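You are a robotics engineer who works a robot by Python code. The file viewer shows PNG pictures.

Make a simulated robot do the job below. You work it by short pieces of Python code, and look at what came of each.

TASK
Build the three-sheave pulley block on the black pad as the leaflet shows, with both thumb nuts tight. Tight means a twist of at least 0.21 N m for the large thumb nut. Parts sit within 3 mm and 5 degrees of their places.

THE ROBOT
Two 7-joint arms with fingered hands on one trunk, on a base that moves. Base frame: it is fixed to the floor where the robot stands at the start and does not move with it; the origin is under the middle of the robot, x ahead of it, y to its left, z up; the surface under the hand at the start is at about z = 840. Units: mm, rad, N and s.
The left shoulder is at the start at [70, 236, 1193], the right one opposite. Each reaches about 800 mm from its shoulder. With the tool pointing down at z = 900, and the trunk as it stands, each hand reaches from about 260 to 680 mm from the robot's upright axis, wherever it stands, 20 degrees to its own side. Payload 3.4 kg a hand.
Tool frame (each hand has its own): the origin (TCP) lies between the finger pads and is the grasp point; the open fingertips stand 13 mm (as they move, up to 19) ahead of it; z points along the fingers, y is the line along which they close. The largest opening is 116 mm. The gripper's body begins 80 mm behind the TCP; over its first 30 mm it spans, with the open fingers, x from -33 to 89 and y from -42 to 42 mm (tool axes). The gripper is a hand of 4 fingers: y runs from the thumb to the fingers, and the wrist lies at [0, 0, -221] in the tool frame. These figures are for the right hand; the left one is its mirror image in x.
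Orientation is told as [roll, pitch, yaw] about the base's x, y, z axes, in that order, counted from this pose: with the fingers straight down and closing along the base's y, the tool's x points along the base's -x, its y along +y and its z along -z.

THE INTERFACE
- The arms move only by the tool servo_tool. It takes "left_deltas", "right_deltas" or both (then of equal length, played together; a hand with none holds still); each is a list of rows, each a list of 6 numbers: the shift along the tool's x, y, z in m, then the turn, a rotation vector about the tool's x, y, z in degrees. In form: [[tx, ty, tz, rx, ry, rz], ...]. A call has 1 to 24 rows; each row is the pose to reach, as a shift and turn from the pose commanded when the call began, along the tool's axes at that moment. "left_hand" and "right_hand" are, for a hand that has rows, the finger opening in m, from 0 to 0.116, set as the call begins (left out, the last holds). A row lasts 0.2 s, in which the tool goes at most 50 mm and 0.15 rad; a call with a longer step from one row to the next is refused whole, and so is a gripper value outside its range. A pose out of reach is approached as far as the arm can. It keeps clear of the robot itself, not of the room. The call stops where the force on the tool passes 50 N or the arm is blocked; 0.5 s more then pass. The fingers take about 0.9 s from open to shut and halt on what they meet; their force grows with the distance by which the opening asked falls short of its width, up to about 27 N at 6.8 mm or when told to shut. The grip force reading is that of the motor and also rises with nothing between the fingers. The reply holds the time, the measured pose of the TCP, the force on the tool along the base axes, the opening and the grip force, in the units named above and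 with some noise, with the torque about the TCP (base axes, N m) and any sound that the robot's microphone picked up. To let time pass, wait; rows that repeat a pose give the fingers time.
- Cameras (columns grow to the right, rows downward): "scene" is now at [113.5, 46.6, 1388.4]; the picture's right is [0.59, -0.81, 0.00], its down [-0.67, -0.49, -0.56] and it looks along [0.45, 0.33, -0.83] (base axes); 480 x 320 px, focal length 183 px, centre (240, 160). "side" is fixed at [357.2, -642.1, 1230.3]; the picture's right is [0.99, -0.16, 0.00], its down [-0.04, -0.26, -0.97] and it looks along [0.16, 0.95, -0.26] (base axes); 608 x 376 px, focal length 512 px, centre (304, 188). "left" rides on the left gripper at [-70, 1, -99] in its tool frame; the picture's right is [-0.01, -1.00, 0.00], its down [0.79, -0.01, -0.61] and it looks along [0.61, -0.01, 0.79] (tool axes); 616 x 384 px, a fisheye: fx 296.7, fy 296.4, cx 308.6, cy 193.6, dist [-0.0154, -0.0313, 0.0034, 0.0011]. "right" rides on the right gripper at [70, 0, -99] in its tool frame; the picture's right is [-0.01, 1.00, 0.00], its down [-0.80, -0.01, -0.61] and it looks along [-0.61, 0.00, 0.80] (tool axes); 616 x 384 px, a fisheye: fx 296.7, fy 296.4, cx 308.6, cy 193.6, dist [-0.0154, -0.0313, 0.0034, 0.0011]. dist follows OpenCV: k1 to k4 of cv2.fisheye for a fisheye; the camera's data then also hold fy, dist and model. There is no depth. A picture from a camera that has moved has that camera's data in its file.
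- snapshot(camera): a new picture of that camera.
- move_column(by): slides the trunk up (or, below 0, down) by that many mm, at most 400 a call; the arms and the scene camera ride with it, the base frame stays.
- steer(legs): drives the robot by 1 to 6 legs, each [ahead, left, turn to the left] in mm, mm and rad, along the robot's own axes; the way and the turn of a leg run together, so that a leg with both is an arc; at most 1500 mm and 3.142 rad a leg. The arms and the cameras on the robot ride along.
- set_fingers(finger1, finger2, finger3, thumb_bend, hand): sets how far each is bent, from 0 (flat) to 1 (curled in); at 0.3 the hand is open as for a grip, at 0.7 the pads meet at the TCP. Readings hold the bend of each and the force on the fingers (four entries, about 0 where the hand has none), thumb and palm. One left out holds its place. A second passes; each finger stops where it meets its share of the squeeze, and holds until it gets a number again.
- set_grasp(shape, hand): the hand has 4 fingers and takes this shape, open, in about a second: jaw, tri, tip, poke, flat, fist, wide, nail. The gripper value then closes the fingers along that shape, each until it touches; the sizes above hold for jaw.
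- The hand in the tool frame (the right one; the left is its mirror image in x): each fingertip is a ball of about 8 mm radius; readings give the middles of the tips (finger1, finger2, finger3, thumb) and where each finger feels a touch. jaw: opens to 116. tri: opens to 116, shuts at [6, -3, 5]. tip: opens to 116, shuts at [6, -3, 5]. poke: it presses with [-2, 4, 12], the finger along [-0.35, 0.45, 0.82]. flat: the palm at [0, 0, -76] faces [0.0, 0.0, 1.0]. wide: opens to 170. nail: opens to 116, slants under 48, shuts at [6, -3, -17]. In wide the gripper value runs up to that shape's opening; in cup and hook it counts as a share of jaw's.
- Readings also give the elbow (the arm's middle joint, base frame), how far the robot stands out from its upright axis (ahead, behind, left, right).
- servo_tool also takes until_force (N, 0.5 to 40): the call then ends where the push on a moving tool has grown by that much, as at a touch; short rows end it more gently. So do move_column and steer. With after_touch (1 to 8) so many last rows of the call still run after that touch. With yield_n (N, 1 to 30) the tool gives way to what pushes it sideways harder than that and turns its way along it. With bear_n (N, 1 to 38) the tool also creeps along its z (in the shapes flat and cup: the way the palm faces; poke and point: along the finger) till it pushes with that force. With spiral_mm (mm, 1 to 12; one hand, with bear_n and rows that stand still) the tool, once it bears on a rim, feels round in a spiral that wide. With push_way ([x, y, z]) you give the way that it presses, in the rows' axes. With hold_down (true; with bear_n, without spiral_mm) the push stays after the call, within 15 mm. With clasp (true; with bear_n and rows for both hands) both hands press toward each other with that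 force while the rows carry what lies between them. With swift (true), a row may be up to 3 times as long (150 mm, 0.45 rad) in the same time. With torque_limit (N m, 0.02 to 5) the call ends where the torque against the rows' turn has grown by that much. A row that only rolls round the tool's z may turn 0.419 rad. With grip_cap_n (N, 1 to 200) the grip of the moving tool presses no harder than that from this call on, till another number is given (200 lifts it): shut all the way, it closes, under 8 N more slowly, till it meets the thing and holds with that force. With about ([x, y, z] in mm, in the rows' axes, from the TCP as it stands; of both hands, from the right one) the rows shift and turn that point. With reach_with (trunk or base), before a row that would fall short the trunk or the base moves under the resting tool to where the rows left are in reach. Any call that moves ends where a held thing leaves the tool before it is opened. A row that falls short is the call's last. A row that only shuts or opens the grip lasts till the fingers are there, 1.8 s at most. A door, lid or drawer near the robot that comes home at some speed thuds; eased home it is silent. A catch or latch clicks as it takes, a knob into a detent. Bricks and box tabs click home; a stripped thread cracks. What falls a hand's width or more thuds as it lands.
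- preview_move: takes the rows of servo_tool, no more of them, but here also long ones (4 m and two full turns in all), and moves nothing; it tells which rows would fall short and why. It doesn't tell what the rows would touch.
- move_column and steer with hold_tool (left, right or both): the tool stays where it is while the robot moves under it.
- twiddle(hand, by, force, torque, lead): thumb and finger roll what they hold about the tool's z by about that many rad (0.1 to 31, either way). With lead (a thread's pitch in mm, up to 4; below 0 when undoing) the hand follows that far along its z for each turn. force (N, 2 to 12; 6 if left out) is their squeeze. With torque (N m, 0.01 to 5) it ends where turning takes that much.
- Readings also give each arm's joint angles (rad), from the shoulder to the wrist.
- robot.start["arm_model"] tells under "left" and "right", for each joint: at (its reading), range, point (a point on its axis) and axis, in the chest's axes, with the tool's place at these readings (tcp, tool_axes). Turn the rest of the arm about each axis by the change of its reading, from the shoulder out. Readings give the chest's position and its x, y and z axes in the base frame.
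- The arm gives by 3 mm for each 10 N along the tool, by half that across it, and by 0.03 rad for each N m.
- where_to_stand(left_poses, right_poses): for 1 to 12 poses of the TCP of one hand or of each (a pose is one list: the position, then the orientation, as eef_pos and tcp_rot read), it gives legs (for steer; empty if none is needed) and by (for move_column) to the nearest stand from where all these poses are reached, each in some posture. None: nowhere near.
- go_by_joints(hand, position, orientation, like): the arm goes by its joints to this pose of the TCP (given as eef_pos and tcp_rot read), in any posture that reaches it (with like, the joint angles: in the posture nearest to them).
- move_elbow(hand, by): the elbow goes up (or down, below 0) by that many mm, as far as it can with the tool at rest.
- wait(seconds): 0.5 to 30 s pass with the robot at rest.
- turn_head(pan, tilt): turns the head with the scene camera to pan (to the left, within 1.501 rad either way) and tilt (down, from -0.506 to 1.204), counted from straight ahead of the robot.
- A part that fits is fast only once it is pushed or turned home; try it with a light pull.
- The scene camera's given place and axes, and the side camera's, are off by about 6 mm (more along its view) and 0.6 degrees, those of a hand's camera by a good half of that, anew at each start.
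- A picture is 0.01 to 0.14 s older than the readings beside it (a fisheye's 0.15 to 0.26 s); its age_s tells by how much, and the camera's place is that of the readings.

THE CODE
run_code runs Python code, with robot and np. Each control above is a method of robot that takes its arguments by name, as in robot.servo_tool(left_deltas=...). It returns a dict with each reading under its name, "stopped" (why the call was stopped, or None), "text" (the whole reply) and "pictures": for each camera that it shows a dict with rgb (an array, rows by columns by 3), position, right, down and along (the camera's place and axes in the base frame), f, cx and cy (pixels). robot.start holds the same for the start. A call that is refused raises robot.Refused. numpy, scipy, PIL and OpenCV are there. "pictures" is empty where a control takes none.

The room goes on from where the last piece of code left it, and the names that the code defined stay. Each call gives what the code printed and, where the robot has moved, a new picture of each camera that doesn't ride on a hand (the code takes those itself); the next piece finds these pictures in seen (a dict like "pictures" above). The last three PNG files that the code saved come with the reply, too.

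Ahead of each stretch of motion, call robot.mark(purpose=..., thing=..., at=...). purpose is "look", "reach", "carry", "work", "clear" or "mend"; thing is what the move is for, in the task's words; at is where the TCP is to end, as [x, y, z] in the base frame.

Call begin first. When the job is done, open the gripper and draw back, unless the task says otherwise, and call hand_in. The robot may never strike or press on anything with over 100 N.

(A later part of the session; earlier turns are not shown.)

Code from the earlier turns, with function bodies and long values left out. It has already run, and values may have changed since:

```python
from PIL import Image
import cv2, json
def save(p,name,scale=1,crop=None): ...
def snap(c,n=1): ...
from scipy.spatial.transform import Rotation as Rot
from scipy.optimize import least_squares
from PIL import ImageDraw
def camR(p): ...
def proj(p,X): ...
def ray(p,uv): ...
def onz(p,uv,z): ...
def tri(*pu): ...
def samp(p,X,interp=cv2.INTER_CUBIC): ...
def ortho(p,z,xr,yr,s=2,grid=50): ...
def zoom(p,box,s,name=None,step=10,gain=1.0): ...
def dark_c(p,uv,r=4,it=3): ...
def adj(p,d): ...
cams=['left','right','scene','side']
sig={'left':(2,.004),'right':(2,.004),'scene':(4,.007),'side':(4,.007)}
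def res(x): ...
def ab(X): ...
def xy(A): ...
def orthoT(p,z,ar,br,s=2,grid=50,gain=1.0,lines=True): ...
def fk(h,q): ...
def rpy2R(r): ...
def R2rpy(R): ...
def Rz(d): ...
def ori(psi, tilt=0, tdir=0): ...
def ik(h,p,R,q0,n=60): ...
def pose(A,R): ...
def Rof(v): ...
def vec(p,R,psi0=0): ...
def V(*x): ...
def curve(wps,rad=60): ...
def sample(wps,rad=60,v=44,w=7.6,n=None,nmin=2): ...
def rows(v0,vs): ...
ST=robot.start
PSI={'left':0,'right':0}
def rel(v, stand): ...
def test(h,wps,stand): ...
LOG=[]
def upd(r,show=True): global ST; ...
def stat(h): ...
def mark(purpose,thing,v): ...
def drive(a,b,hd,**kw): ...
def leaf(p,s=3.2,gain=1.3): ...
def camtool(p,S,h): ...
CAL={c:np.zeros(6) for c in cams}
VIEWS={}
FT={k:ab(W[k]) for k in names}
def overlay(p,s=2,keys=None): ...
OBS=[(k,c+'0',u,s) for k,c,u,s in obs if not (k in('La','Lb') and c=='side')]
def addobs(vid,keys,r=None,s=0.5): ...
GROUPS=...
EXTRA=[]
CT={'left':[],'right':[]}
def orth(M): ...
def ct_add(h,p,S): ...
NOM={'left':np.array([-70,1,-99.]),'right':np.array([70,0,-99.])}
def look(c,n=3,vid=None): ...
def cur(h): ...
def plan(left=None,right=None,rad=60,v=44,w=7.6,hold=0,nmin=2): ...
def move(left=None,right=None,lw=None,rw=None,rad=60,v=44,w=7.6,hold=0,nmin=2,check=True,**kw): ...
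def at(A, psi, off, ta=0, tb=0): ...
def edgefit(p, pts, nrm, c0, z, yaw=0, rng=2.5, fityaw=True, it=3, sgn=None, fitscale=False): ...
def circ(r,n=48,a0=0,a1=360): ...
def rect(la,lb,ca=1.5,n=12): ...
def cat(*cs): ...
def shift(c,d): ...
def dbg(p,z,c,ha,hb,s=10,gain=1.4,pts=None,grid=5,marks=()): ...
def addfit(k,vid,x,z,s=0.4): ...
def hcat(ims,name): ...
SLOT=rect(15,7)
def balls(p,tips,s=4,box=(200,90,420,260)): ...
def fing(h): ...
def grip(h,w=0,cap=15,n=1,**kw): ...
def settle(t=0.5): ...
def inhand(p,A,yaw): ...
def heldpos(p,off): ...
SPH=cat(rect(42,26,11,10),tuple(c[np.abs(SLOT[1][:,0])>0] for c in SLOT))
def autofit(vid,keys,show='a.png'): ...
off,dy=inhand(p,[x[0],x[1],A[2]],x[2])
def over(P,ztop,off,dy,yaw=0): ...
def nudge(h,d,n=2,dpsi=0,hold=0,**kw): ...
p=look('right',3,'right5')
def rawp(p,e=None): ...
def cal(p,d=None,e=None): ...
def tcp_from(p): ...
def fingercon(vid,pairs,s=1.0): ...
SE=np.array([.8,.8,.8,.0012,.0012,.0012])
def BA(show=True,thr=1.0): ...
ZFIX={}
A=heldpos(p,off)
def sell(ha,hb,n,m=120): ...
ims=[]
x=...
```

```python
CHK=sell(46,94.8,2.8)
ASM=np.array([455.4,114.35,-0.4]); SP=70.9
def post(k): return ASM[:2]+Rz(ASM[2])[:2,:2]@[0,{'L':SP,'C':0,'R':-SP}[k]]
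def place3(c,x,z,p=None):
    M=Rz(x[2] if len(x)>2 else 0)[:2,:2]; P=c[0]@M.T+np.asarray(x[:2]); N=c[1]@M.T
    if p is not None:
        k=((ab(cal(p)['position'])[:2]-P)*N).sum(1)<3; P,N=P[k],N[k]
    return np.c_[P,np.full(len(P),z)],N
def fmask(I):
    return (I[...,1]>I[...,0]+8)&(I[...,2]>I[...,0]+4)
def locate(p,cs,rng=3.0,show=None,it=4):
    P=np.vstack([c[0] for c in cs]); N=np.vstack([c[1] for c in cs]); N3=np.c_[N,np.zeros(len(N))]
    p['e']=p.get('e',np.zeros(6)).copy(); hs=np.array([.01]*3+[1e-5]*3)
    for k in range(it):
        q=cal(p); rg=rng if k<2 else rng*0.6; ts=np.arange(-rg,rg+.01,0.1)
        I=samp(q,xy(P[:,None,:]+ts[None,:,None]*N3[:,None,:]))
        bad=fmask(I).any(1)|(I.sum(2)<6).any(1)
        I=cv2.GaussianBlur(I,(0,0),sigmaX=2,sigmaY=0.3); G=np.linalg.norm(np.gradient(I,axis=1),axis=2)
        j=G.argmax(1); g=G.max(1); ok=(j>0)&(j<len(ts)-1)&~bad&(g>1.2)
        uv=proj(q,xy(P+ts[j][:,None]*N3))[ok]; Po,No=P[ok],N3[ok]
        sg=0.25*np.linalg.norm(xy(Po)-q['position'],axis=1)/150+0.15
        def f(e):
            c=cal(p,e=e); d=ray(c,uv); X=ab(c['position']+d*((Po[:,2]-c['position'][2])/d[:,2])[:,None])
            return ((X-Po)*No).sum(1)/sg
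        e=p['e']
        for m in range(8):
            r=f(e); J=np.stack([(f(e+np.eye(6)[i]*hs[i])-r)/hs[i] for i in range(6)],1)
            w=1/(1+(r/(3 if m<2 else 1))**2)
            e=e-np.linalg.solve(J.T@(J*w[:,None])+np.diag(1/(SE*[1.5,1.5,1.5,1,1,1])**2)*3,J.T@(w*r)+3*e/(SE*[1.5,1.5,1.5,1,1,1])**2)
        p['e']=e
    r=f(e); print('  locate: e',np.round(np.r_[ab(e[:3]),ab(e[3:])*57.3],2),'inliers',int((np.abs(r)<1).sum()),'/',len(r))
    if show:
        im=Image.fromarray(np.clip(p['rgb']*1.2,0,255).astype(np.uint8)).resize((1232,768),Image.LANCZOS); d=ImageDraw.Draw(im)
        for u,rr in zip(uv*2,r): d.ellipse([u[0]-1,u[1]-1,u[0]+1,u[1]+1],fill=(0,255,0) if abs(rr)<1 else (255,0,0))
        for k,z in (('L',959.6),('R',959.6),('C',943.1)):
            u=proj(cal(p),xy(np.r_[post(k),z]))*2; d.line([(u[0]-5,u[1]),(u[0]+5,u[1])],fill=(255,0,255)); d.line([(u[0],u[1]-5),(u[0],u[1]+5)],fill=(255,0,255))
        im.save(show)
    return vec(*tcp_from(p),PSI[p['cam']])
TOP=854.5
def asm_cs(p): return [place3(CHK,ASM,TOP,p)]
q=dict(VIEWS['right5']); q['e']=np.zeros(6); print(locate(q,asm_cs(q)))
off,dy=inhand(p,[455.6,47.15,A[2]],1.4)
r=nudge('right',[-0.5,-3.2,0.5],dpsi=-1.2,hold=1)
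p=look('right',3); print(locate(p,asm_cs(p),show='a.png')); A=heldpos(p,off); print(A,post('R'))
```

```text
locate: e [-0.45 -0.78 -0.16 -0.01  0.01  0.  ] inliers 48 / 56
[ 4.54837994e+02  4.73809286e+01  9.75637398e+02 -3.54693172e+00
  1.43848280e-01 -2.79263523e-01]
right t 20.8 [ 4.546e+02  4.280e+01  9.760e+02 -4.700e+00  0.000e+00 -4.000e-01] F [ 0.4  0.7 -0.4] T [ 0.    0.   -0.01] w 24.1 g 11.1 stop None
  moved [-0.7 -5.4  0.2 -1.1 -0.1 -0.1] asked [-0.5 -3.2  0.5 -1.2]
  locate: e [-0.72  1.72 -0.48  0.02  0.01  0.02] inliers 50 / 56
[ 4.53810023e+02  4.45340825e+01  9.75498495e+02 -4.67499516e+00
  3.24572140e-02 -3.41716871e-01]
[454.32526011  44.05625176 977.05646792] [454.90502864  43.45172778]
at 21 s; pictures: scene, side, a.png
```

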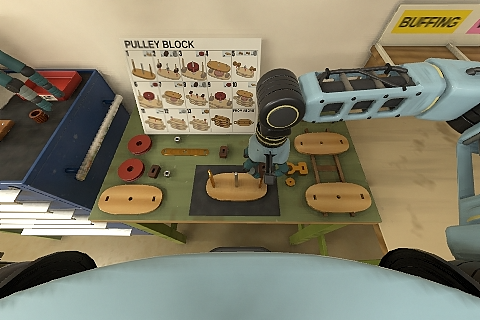

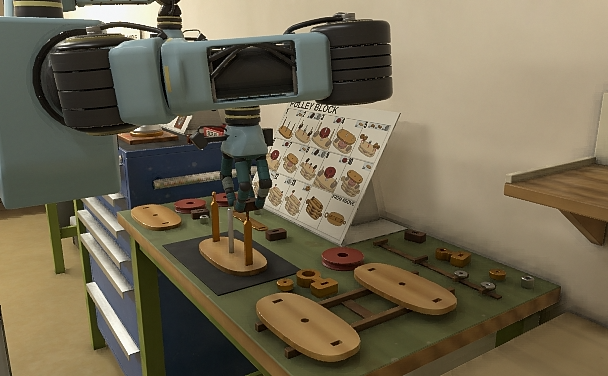

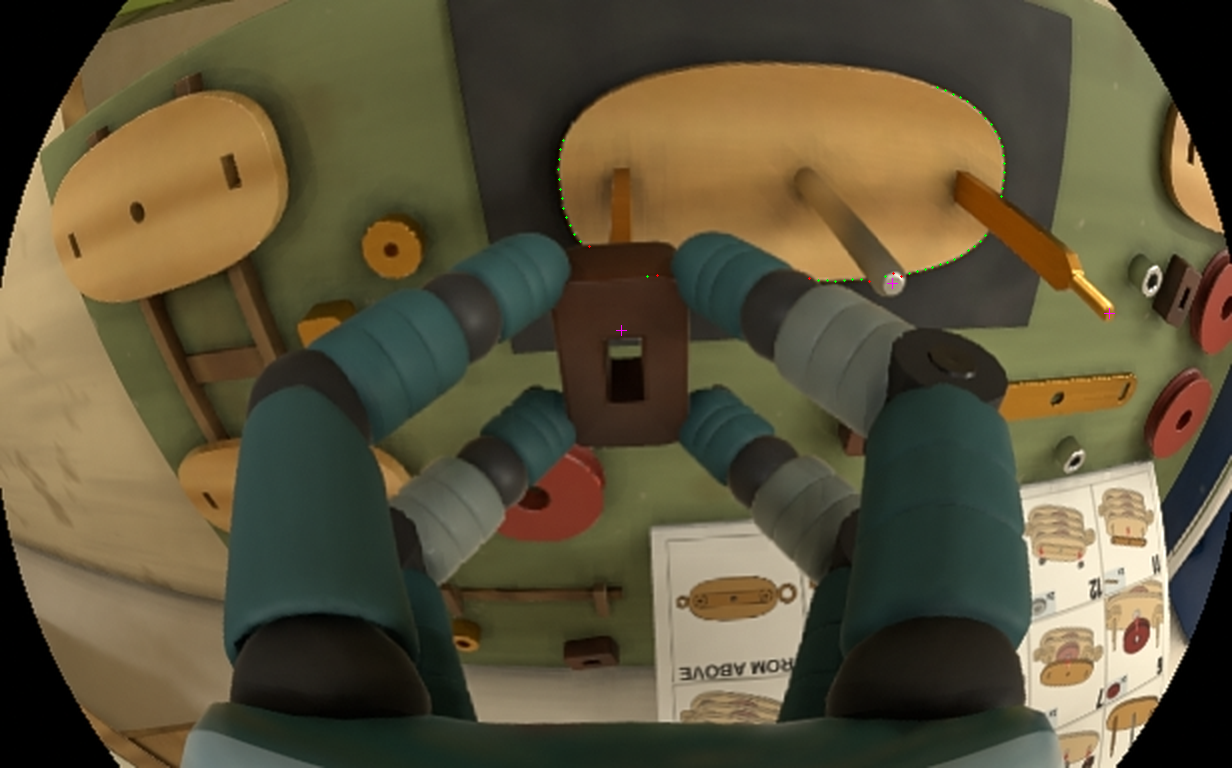

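```python
EST={}
def meas(h):
    p=look(h,1); v=vec(*tcp_from(p),PSI[h]); v2=vec(ST[h+'_eef_pos'],rpy2R(ST[h+'_tcp_rot']),PSI[h])
    return (v+v2)/2
def cur(h): return EST[h].copy()
def setest(h,v,keep_tilt=True):
    v=np.array(v,float)
    if keep_tilt and h in EST and np.abs(EST[h][4:]-v[4:]).max()<0.6: v[4:]=EST[h][4:]
    EST[h]=v; PSI[h]=v[3]
def stat(h):
    v=meas(h)
    print(h,'t',ST.get('clock'),np.round(v,1).tolist(),'F',np.round(ab(ST.get(h+'_mean force',ST[h+'_ft_force'])),1),'T',np.round(ab(ST[h+'_ft_torque']),2),'w',ST[h+'_width'],'g',ST[h+'_grip_force'],'stop',ST['stopped'])
    return v
def extra(r):
    ex=[l for l in r['text'].split('\n') if not l.startswith(('left_','right_','clock','trunk t','robot x','stands','chest','head p','right joints','left joints'))]
    if ex: print(ex)
def move(left=None,right=None,lw=None,rw=None,rad=60,v=44,w=7.6,hold=0,nmin=2,check=True,**kw):
    a,T=plan(left,right,rad,v,w,hold,nmin)
    if check:
        t=robot.preview_move(**a)['text']
        if 'fall short' in t: raise Exception(t)
    if lw is not None: a['left_hand']=lw/1000
    if rw is not None: a['right_hand']=rw/1000
    r=upd(robot.servo_tool(**a,**kw))
    for h in T:
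        e=np.array(T[h][-1],float)
        PSI[h]=e[3] if not r['stopped'] else (PSI[h]+e[3])/2
        m=stat(h)
        if r['stopped'] or np.linalg.norm((m-e)[:3])>4: setest(h,m,False); print('  (estimate reset)')
        else:
            e[:3]+=0.25*(m-e)[:3]; EST[h]=e
        PSI[h]=EST[h][3]
    extra(r); return r
def grip(h,w=0,cap=200,n=2,**kw):
    r=upd(robot.servo_tool(**{h+'_deltas':[[0]*6]*n,h+'_hand':w/1000},grip_cap_n=cap,**kw)); stat(h); fing(h); extra(r); return r
np.set_printoptions(suppress=True,precision=2,linewidth=160)
v=vec(*tcp_from(p),PSI['right']); v[4:]=0; setest('right',v); setest('left',meas('left'))
t=cur('right'); t[:2]+=post('R')-A[:2]; t1=t.copy(); t1[2]-=1; t[2]=886.5
r=move(right=[t1,t],v=10,rad=1,until_force=4); fing('right')
p=look('right',2); save(p,'a.png',2)
```

```text
right t 22.6 [454.8, 41.8, 955.0, -4.7, 0.0, -0.4] F [ 0.2 -0.4 -0.2] T [ 0.01 -0.    0.01] w 24.2 g 14.4 stop stopped in row 4 (right hand): the force on the tool changed by as much as was asked; the commanded pose now lies on the row's line, as far along as the tool got
  (estimate reset)
["stopped in row 4 (right hand): the force on the tool changed by as much as was asked; the commanded pose now lies on the row's line, as far along as the tool got"]
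  tip tips [[19.7, 16.2, 2.9], [-18.6, 18.2, 4.0], [-18.2, -17.9, 3.9], [19.0, -17.5, 4.1]] bend [0.65, 0.63, 0.64, 0.62] ff [10.7, 13.8, 12.6, 0.0, 10.7, 0.0] [('right_touch', [[17.3, 11.6, 3.8], [-17.7, 12.9, 4.2], [-18.0, -12.6, 3.9], [15.6, -13.3, 3.2]])]
at 23 s; pictures: scene, side, a.png
```

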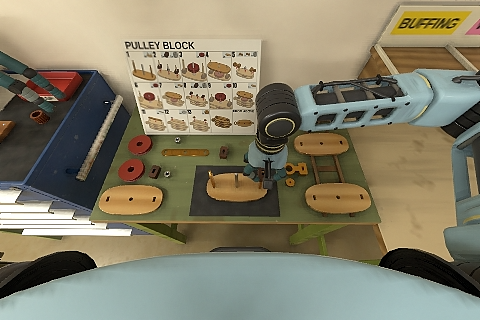

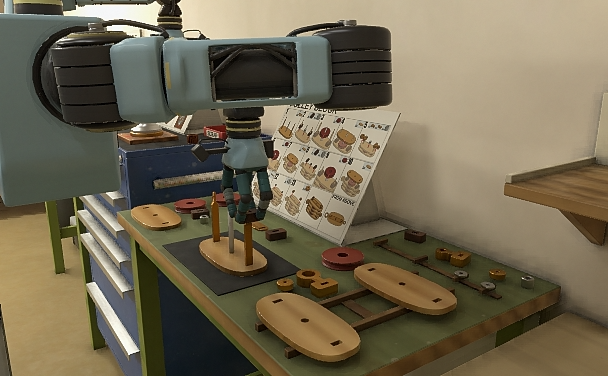

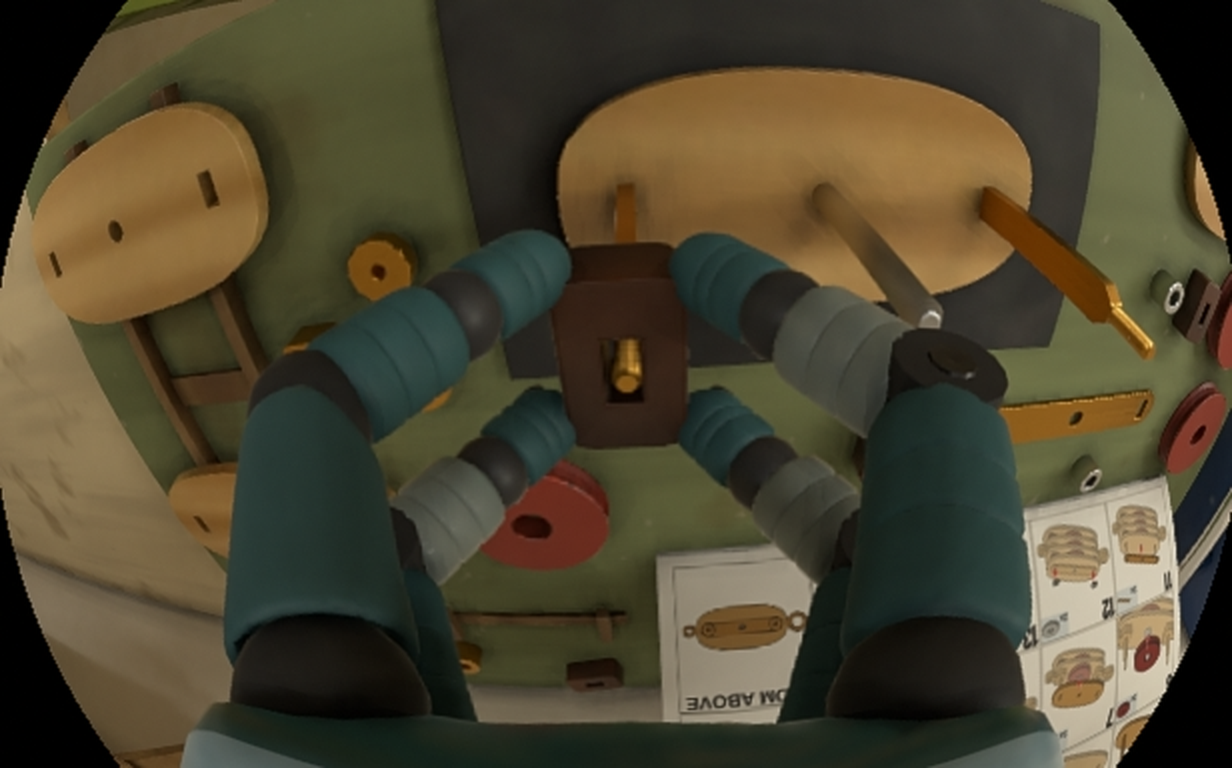

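```python
print(locate(p,asm_cs(p)+[place3(SLOT,np.r_[FT['R1a'][:2],1.5],FT['R1a'][2]),place3(circ(5.6),FT['R1c'][:2],FT['R1c'][2]),place3(circ(3.1),FT['nutN'][:2],FT['nutN'][2])],show='a.png'))
A=heldpos(p,off); x=edgefit(p,*SPH,A,A[2],0,rng=1.5,it=5); print(A,x,post('R')); dbg(p,A[2],x,30,30).save('b.png')
```

```text
locate: e [-0.43  0.64  0.01  0.04 -0.    0.02] inliers 177 / 193
[454.31  43.32 955.01  -4.65   0.04  -0.39]
[454.82  42.84 956.57] [454.48  42.89  -1.68] [454.91  43.45]
at 23 s; pictures: a.png, b.png
```

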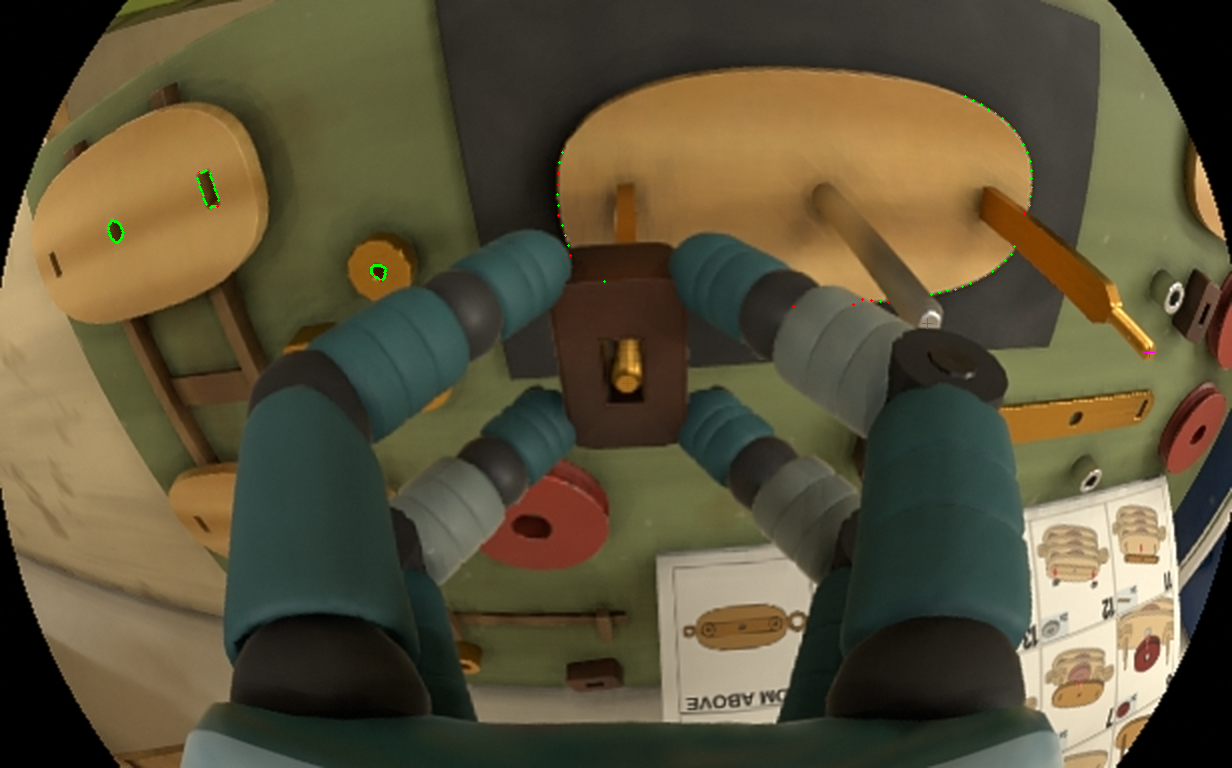

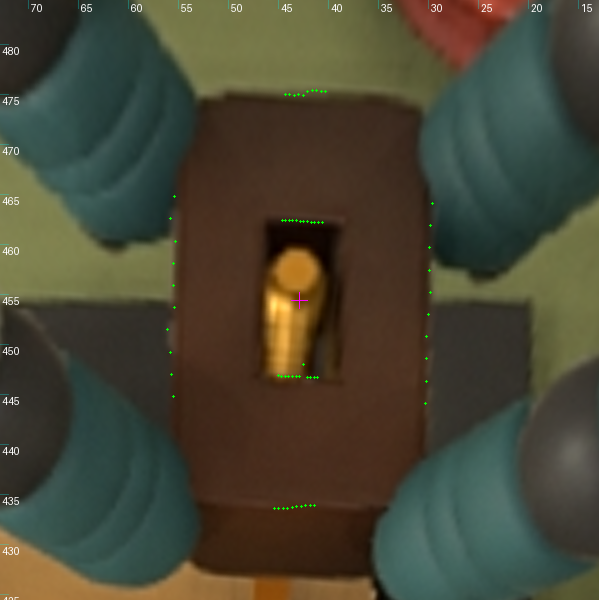

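```python
v=vec(*tcp_from(p),PSI['right']); v[4:]=0; EST['right']=v
t=cur('right'); t[:2]+=post('R')-x[:2]; t[3]+=0.5; t1=t.copy(); t1[2]-=2; t[2]=886.5
r=move(right=[t1,t],v=10,rad=1,until_force=7); fing('right')
p=look('right',2); save(p,'a.png',2); zoom(look('side',2),(190,170,290,290),8,'b.png',gain=1.3)
```

```text
right t 23.6 [455.2, 41.6, 952.7, -4.7, -0.0, -0.4] F [-0.2  2.   0.3] T [ 0.04  0.01 -0.02] w 24.9 g 17.1 stop stopped in row 2 (right hand): the force on the tool changed by as much as was asked; the commanded pose now lies on the row's line, as far along as the tool got
  (estimate reset)
["stopped in row 2 (right hand): the force on the tool changed by as much as was asked; the commanded pose now lies on the row's line, as far along as the tool got"]
  tip tips [[19.7, 16.2, 2.9], [-18.6, 18.2, 4.0], [-18.2, -17.9, 3.9], [19.1, -17.7, 2.8]] bend [0.65, 0.63, 0.64, 0.62] ff [12.4, 16.3, 14.2, 0.0, 12.7, 0.1] [('right_touch', [[15.9, 11.1, 3.1], [-18.2, 13.2, 3.9], [-17.4, -11.7, 4.9], [15.3, -14.4, 3.0]])]
at 24 s; pictures: scene, side, a.png, b.png
```

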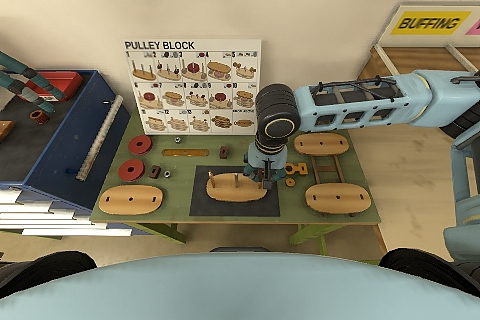

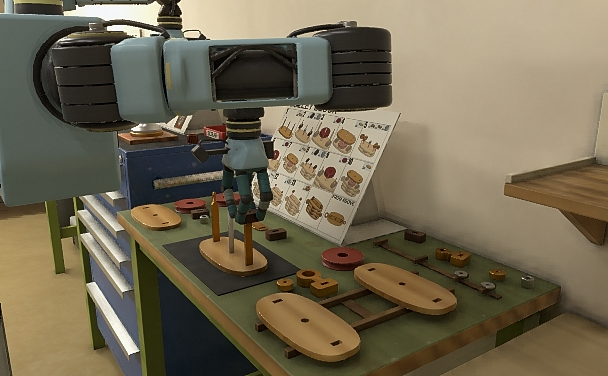

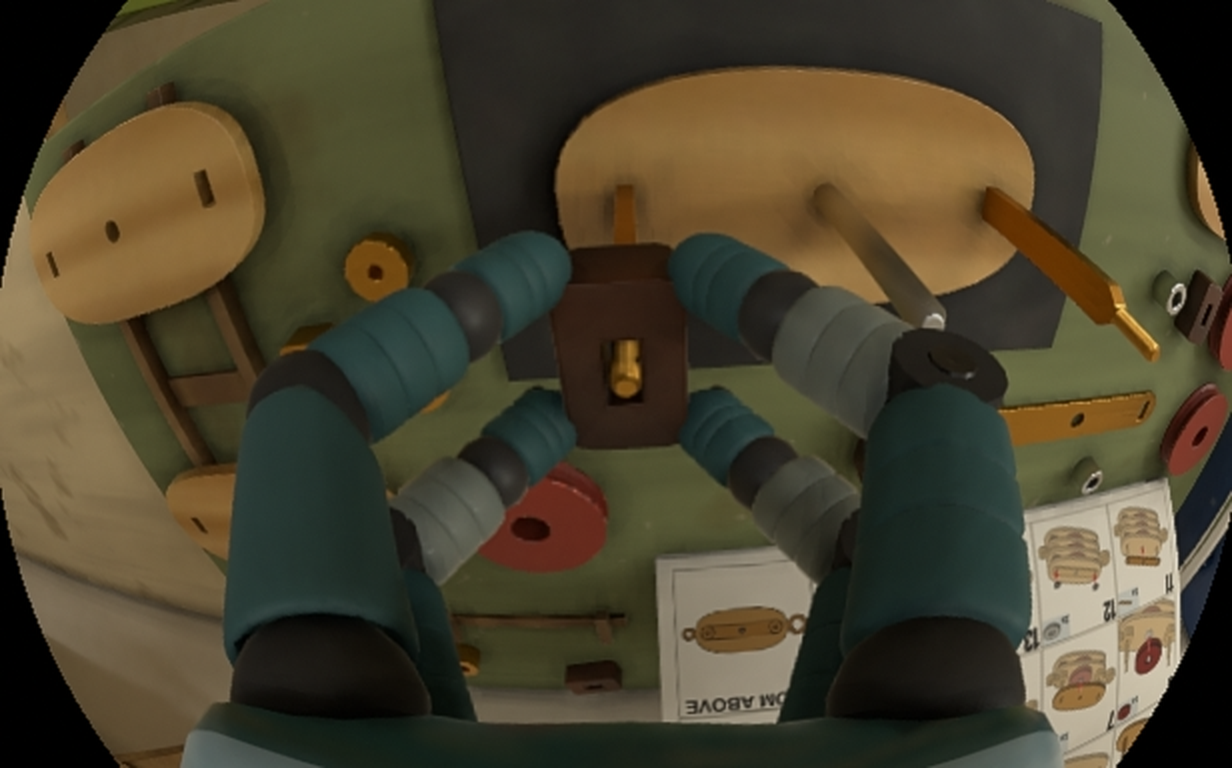

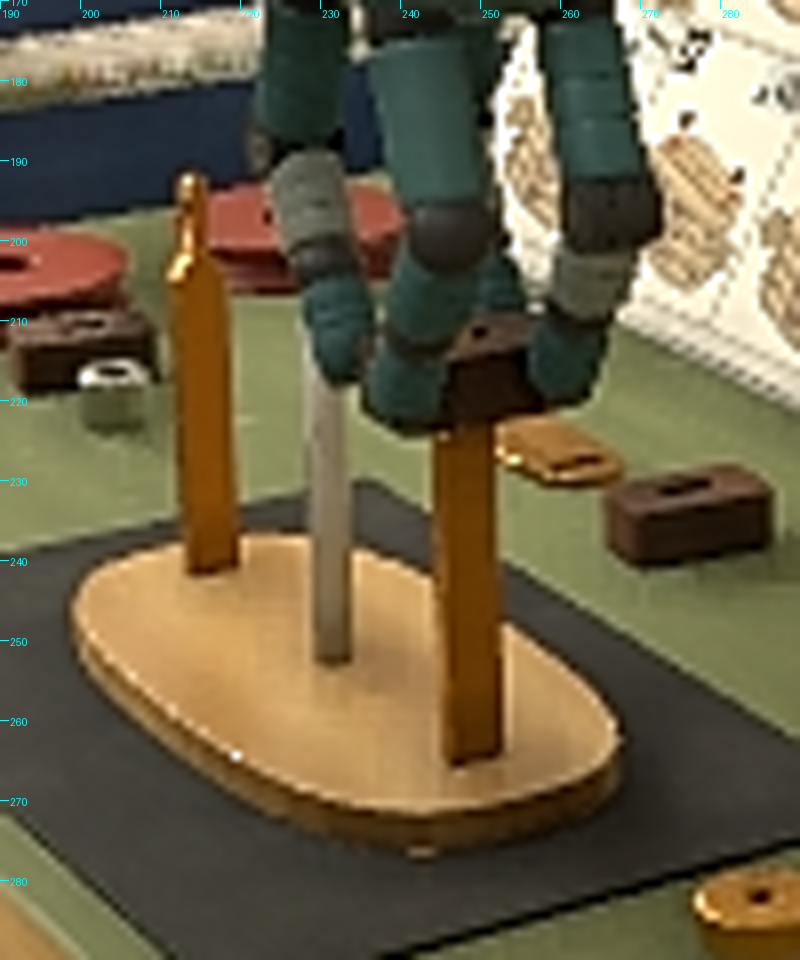

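```python
def near_cs(): return [place3(SLOT,np.r_[FT['R1a'][:2],1.5],FT['R1a'][2]),place3(circ(5.6),FT['R1c'][:2],FT['R1c'][2]),place3(circ(3.1),FT['nutN'][:2],FT['nutN'][2])]
print(locate(p,asm_cs(p)+near_cs()))
A=heldpos(p,off); x=edgefit(p,*SPH,A,A[2],0,rng=1.5,it=5); print(A,x,post('R')); i1=dbg(p,A[2],x,24,18,16,1.8)
y=edgefit(p,*circ(2.2),post('R'),959.6,fityaw=False,fitscale=True,rng=1.2); print(y); i2=dbg(p,959.6,y,24,18,16,1.5)
hcat([i1,i2],'a.png'); print(edgefit(p,*CHK,ASM,TOP,ASM[2]))
print(ST['text'])
```

```text
locate: e [ 0.13  1.39  0.62 -0.01  0.    0.05] inliers 161 / 191
[455.08  43.32 952.87  -4.58   0.02  -0.35]
[455.59  42.85 954.43] [455.34  42.74  -1.5 ] [454.91  43.45]
[455.46  43.27   0.  ]
[455.73 114.22  -0.11]
clock: 23.6
left_eef_pos: [245.9, 699.7, 1144.1]
left_tcp_rot: [-0.004, 0.002, 0.448]
left_ft_force: [-0.2, 0.1, 0.2]
left_ft_torque: [-0.03, -0.03, -0.02]
left_width: 116.0
left_grip_force: 0.1
left_shape: jaw
left_bend: [0.3, 0.3, 0.3, 0.3]
left_finger forces: [0.1, 0.0, 0.0, 0.0, 0.0, 0.0]
left_fingertips: [[-19.6, 66.0, 4.8], [19.5, 66.0, 3.9], [19.9, -66.3, 5.0], [-18.9, -65.9, 5.3]]
left_joint angles: [-0.009, 2.108, 0.152, 1.735, -1.018, 1.606, -1.353]
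left_elbow: [-45.5, 604.3, 1340.2]
right_eef_pos: [396.1, 228.5, 953.2]
right_tcp_rot: [-0.008, 0.0, 0.35]
right_ft_force: [-1.0, 1.7, 0.3]
right_ft_torque: [0.03, 0.02, -0.02]
right_width: 24.9
right_grip_force: 17.1
right_shape: tip
right_bend: [0.65, 0.63, 0.64, 0.62]
right_finger forces: [12.4, 16.3, 14.2, 0.0, 12.7, 0.1]
right_fingertips: [[19.7, 16.2, 2.9], [-18.6, 18.2, 4.0], [-18.2, -17.9, 3.9], [19.1, -17.7, 2.8]]
right_touch: [[15.9, 11.1, 3.1], [-18.2, 13.2, 3.9], [-17.4, -11.7, 4.9], [15.3, -14.4, 3.0]]
right_joint angles: [1.628, 0.592, -1.698, 2.196, 1.553, -1.473, 0.127]
right_elbow: [507.7, -55.4, 1207.0]
right joints allow a turn about the tool's z of: [2.793, -2.967]
trunk travel left (down, up): [-704.0, 236.0]
robot x, y, heading: [66.7, 139.2, 0.449]
stands out: [499.0, 263.0, 540.0, 425.0]
chest position: [68.4, 143.4, 1196.8]
chest axes: [[0.9013, 0.4332, -0.0026], [-0.4332, 0.9013, -0.0012], [0.0018, 0.0022, 1.0]]
head pan, tilt: [0.0, 1.052]
stopped in row 2 (right hand): the force on the tool changed by as much as was asked; the commanded pose now lies on the row's line, as far along as the tool got
at 24 s; pictures: a.png
```

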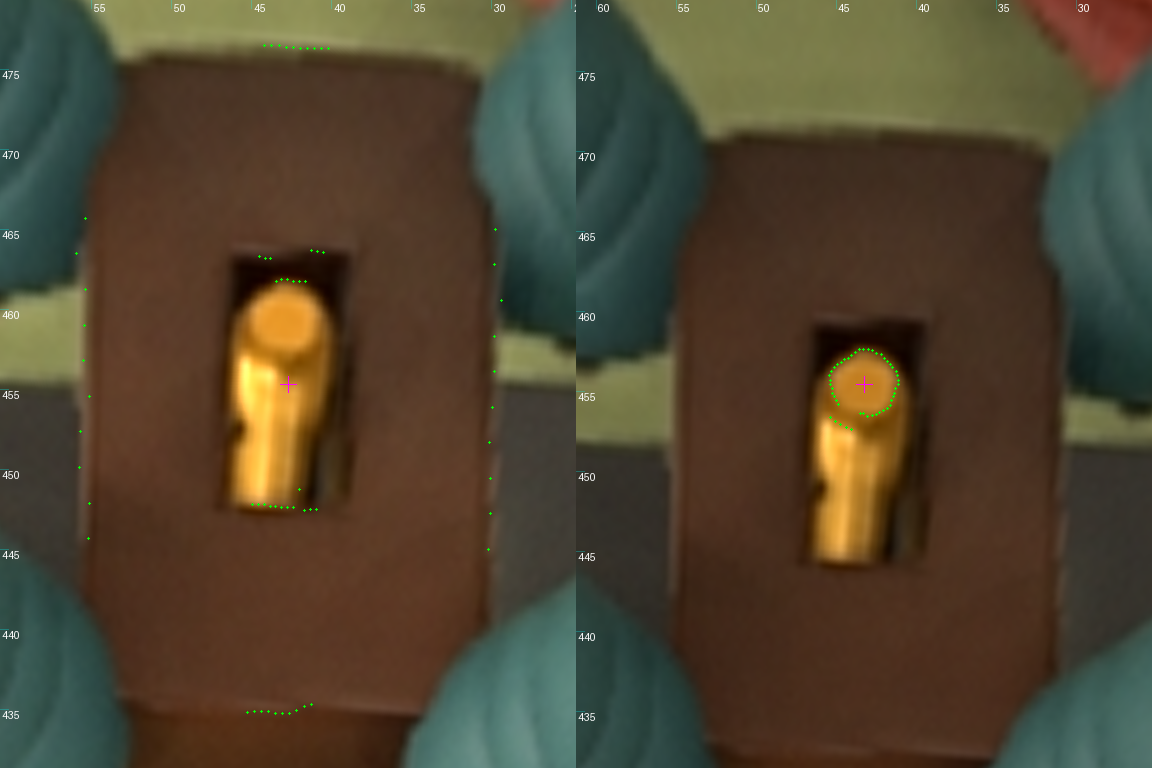

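```python
v=vec(*tcp_from(p),PSI['right']); v[4:]=0; EST['right']=v
t=cur('right'); t[1]+=0.9; t[3]+=1.1; t1=t.copy(); t1[2]-=0.5; t[2]=886.5
r=move(right=[t1,t],v=8,rad=1,until_force=12,yield_n=2); fing('right')
p=look('right',2); save(p,'a.png',2); zoom(look('side',2),(190,170,290,290),8,'b.png',gain=1.3)
```

```text
right t 26.9 [455.7, 42.7, 888.2, -3.4, -0.1, -0.5] F [-0.2  0.1  0.1] T [ 0.03 -0.01  0.03] w 25.0 g 14.2 stop None
  tip tips [[19.1, 14.8, 2.4], [-18.9, 19.0, 3.8], [-18.2, -17.9, 3.9], [19.1, -17.7, 2.8]] bend [0.65, 0.63, 0.64, 0.61] ff [10.9, 12.7, 11.5, 0.0, 12.0, 0.1] [('right_touch', [[16.4, 10.2, 2.3], [-17.6, 13.6, 4.5], [-17.2, -12.5, 4.3], [15.4, -14.4, 3.1]])]
at 27 s; pictures: scene, side, a.png, b.png
```

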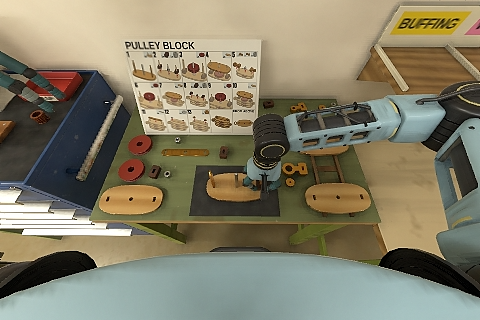

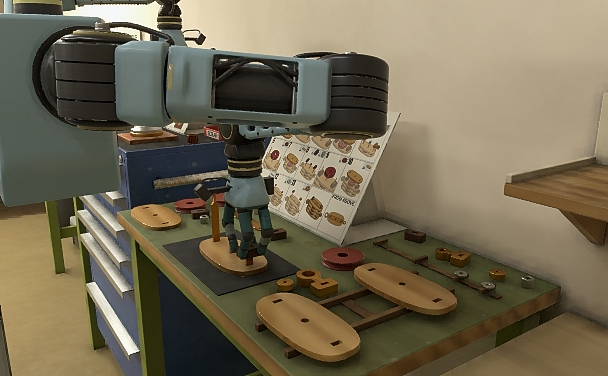

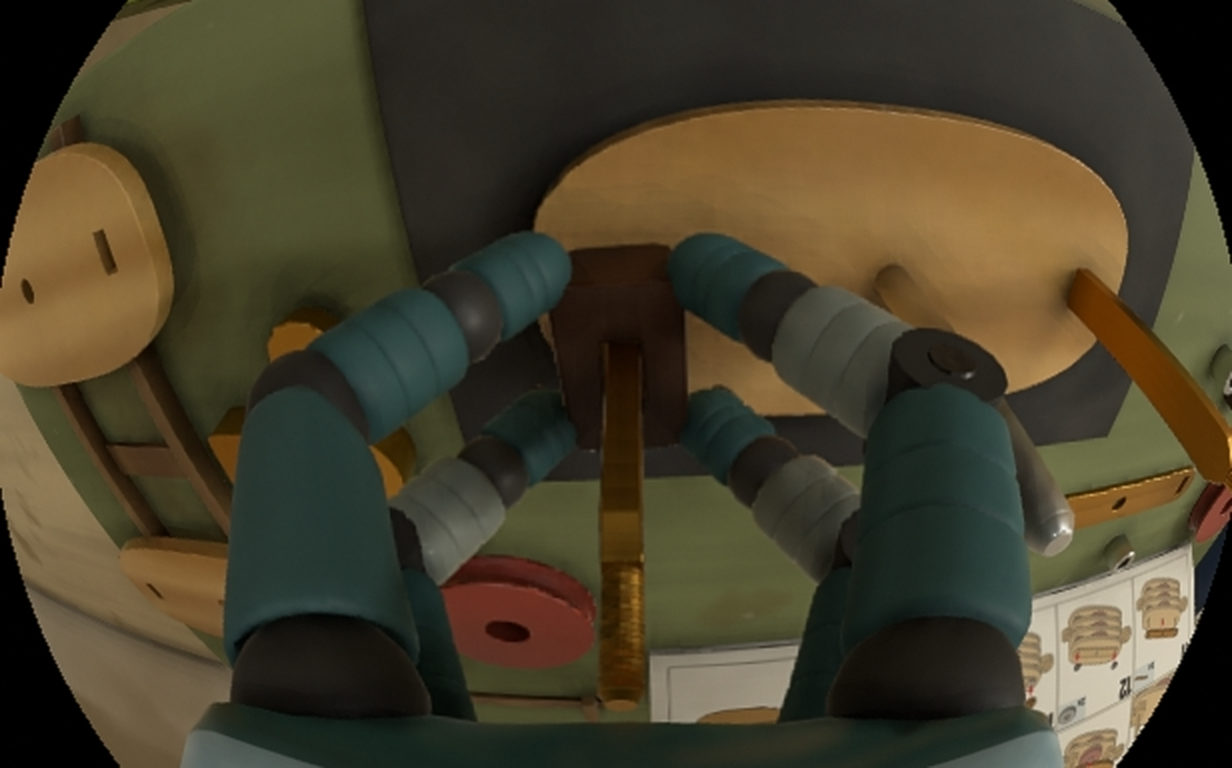

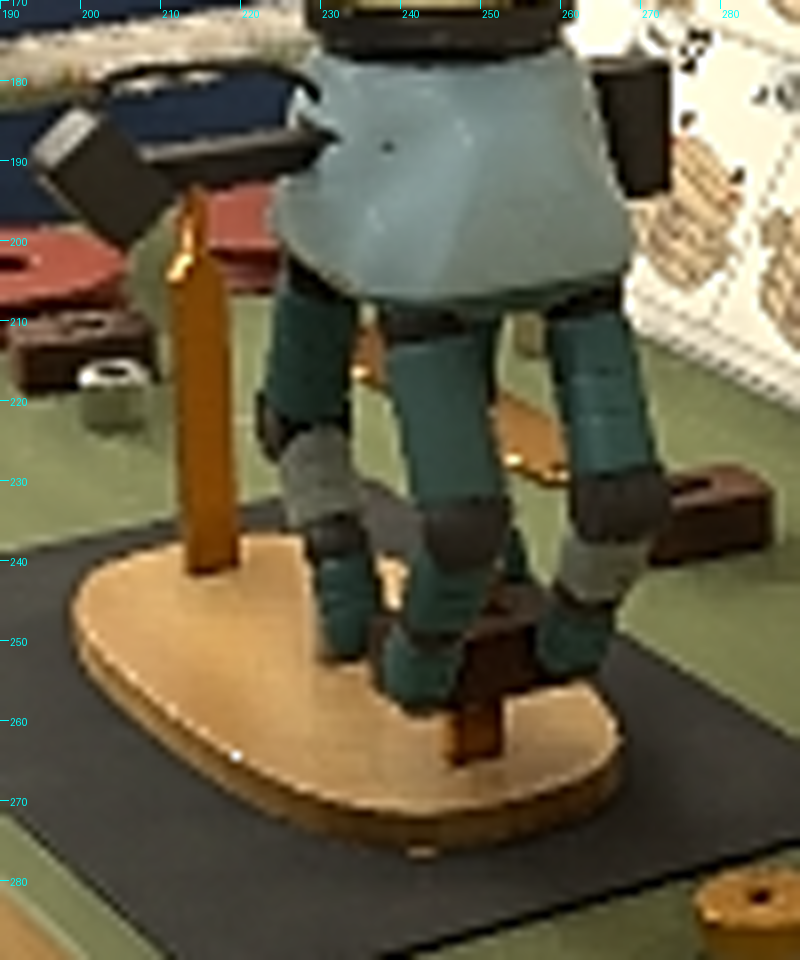

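```python
sd=look('side',1)
def onb(p,uv,b):
    q=cal(p); o=ab(q['position']); d=ab(ray(q,uv)); return o+d*(b-o[1])/d[1]
print('camera housing low corner',onb(sd,(205.5,201),36),'palm',onb(sd,(245,208),5))
mark('clear','spacer',cur('right'))
r=grip('right',40,n=2)
p=look('right',2); save(p,'c.png',1)
c=cur('right'); tR=V(621.5,-20.3,925,55); tL=V(583.3,162.2,900,-3)
mark('reach','second spacer and sheave',tL)
r=move(right=[V(c[0],c[1],990,c[3]),V(590,-10,985,45),tR],left=[V(575,230,1010,-3),V(583,165,950,-3),tL],lw=38,rad=30,hold=1)
fing('left')
pl=look('left',3,'left2'); pr=look('right',3,'right6')
overlay(pl).save('a.png'); overlay(pr).save('b.png')
```

```text
camera housing low corner [375.27  36.   991.06] palm [431.63   5.   977.  ]
right t 28.0 [455.7, 42.6, 888.3, -3.4, -0.0, -0.5] F [-0.1  0.3 -0. ] T [-0.02  0.01  0.01] w 40.6 g 0.0 stop None
  tip tips [[18.5, 26.9, 3.7], [-19.3, 27.4, 5.4], [-18.5, -28.5, 4.4], [17.8, -28.5, 3.3]] bend [0.57, 0.56, 0.56, 0.56] ff [0.1, 0.0, 0.0, 0.1, 0.1, 0.0] []
Traceback (most recent call last):
  File "code38", line 11, in <module>
    r=move(right=[V(c[0],c[1],990,c[3]),V(590,-10,985,45),tR],left=[V(575,230,1010,-3),V(583,165,950,-3),tL],lw=38,rad=30,hold=1)
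  File "code33", line 22, in move
    if 'fall short' in t: raise Exception(t)
                          ^^^^^^^^^^^^^^^^^^
Exception: left hand would fall short: row 10, 11, 12, 13, 14 (row 10: joint 1, 2 at its end (1 is at the shoulder); short by 36.0 mm and 0.0 rad; another posture of the arm reaches the last pose; with reach_with the robot looks for a place from which the rows are in reach)
left fingertips at the last pose, as now bent (base frame): [[453.0, 460.0, 895.0], [418.0, 446.0, 895.0], [467.0, 323.0, 895.0], [502.0, 338.0, 895.0]]
right fingertips at the last pose, as now bent (base frame): [[544.0, 227.0, 922.0], [550.0, 265.0, 921.0], [605.0, 255.0, 921.0], [599.0, 218.0, 922.0]]
at 28 s; pictures: scene, side, c.png
```

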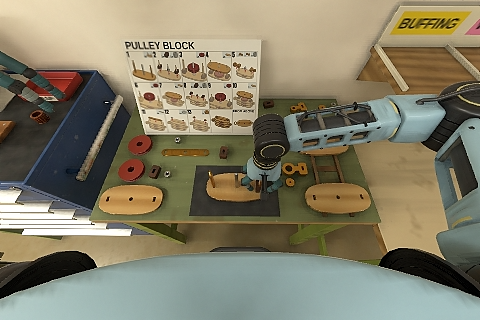

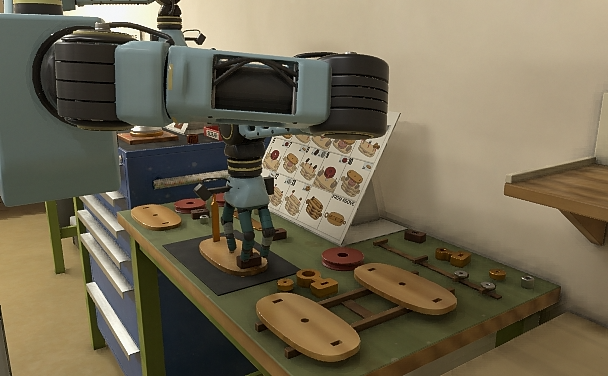

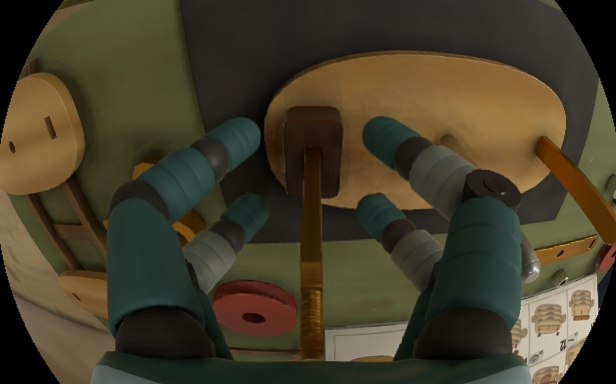

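```python
def chest():
    return np.array(ST['chest position']),np.array(ST['chest axes']).T
def ikv(h,v,q0,n=100):
    c,C=chest(); return ik(h,C.T@(xy(v[:3])-c),C.T@Rof(v),q0,n)
def fkv(h,q):
    c,C=chest(); P,Q,pts,_=fk(h,q); return vec(c+C@P,C@Q,PSI[h]),ab(c+pts@C.T)
ql=np.array(ST['left_joint angles']); print(ql, ST['right_joint angles'])
tgt=V(560,230,1030,-3)
for s3 in (1.65,-1.65):
  for s5 in (-1.55,1.55):
    for s6 in (1.5,-1.5):
        q,e1,e2=ikv('left',tgt,[1.6,0.5,s3,1.7,s5,s6,-0.5])
        if e1<1 and e2<.01: print(s3,s5,s6,q,fkv('left',q)[1][3])
q,_,_=ikv('left',tgt,[1.6,0.6,1.65,1.7,-1.55,1.5,-0.5])
for t in np.linspace(0,1,9):
    v,pts=fkv('left',ql+(q-ql)*t); print(np.round(v),np.round(pts[3]),np.round(pts[5]))
```

```text
[-0.01  2.11  0.15  1.74 -1.02  1.61 -1.35] [1.506, 0.565, -1.81, 2.145, 1.374, -1.381, 0.108]
-1.65 -1.55 1.5 [ 1.72  0.7  -1.57  1.85 -1.44  1.63 -0.48] [ 408.35  493.61 1230.52]
[ 513.  532. 1145.    1.    0.    0.] [ 212.  569. 1341.] [ 513.  532. 1367.]
[ 503.  421. 1325.  -21.   30.  -34.] [ 181.  600. 1275.] [ 398.  538. 1480.]
[ 335.  381. 1483.  -61.   37.  -74.] [ 200.  611. 1208.] [ 237.  578. 1509.]
[ 100.  421. 1481. -127.   -3. -104.] [ 260.  599. 1168.] [ 107.  637. 1429.]
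[ -41.  504. 1312.  158.  -53.  -80.] [ 337.  565. 1176.] [  81.  687. 1288.]
[   7.  572. 1098.  108.  -55.  -44.] [ 398.  507. 1232.] [ 171.  701. 1171.]
[197. 580. 976.  76. -34. -23.] [ 414.  431. 1317.] [ 317.  662. 1143.]
[406. 518. 990.  51.  -8. -13.] [ 375.  342. 1396.] [ 438.  570. 1203.]
[ 539.  411. 1081.   31.   14.   -9.] [ 298.  251. 1433.] [ 484.  446. 1293.]
at 28 s; pictures: none, as the robot has not moved
```

```python
for tgt in [V(575,200,1020,-3),V(583,170,990,-3)]:
  q,e1,e2=ikv('left',tgt,[1.5,0.6,-1.57,1.85,-1.44,1.63,-0.48]); print(q,e1,e2)
  for t in np.linspace(0,1,9):
    v,pts=fkv('left',ql+(q-ql)*t); print(np.round(v),np.round(pts[3]),np.round(pts[5]))
```

```text
[ 1.63  0.58 -1.51  1.75 -1.5   1.66 -0.47] 0.0005529573833571315 1.5551949353490929e-06
[ 513.  532. 1145.    1.    0.    0.] [ 212.  569. 1341.] [ 513.  532. 1367.]
[ 501.  554. 1110.   11.    2.   -8.] [ 192.  594. 1292.] [ 494.  584. 1329.]
[ 503.  543. 1067.   18.    2.  -16.] [ 193.  608. 1240.] [ 495.  602. 1280.]
[ 519.  503. 1030.   20.    1.  -22.] [ 215.  610. 1193.] [ 516.  586. 1235.]
[ 541.  442. 1007.   18.   -2.  -26.] [ 254.  600. 1159.] [ 549.  538. 1206.]
[ 560.  371. 1000.   13.   -5.  -25.] [ 303.  579. 1144.] [ 581.  466. 1199.]
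[ 571.  301. 1003.    7.   -7.  -20.] [ 354.  548. 1149.] [ 599.  378. 1209.]
[ 574.  241. 1011.    2.   -6.  -12.] [ 397.  510. 1174.] [ 597.  285. 1227.]
[ 575.  200. 1020.   -3.    0.    0.] [ 428.  465. 1214.] [ 575.  200. 1241.]
[ 1.59  0.47 -1.55  1.67 -1.55  1.6  -0.45] 0.0003756263630716053 9.835747691620065e-07
[ 513.  532. 1145.    1.    0.    0.] [ 212.  569. 1341.] [ 513.  532. 1367.]
[ 503.  556. 1104.   12.    2.   -8.] [ 193.  595. 1289.] [ 496.  588. 1323.]
[ 507.  545. 1055.   19.    2.  -16.] [ 196.  609. 1233.] [ 499.  608. 1268.]
[ 526.  502. 1013.   21.    0.  -23.] [ 221.  608. 1183.] [ 524.  589. 1216.]
[550. 435. 986.  19.  -3. -27.] [ 263.  595. 1147.] [ 560.  535. 1183.]
[570. 356. 975.  15.  -6. -26.] [ 315.  570. 1131.] [ 594.  455. 1172.]
[580. 279. 977.   8.  -9. -21.] [ 367.  534. 1136.] [ 612.  359. 1181.]
[582. 215. 983.   2.  -7. -12.] [ 411.  489. 1162.] [ 608.  260. 1198.]
[583. 170. 990.  -3.   0.   0.] [ 440.  439. 1202.] [ 583.  170. 1211.]
at 28 s; pictures: none, as the robot has not moved
```

```python
c=cur('right'); tR=V(621.5,-20.3,925,55); tL=V(583.3,164,950,-3)
mark('reach','sheave',tR)
r=move(right=[V(c[0],c[1],995,c[3]),V(600,-12,985,48),tR],rad=30,hold=1)
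pr=look('right',3,'right6')
q,e1,e2=ikv('left',tL,[1.5,0.5,-1.57,1.7,-1.5,1.6,-0.48])
mark('reach','spacer',tL)
r=upd(robot.go_by_joints(hand='left',position=[float(x) for x in xy(tL[:3])],orientation=[float(x) for x in R2rpy(Rof(tL))],like=[float(x) for x in q])); extra(r)
setest('left',tL,False); stat('left'); print(ST['left_joint angles'])
pl=look('left',3,'left2')
overlay(pl).save('a.png'); overlay(pr).save('b.png')
```

```text
right t 31.1 [621.2, -22.4, 924.9, 54.9, -0.1, -0.2] F [-0.7 -0.6  0.3] T [-0.01 -0.02  0.02] w 40.3 g 0.0 stop None
left t 34.6 [583.5, 163.3, 949.8, -3.0, -0.1, 0.2] F [0.2 0.2 0.1] T [-0.01  0.    0.01] w 116.0 g 0.1 stop None
[1.499, 0.456, -1.562, 1.665, -1.639, 1.557, -0.428]
at 35 s; pictures: scene, side, a.png, b.png
```

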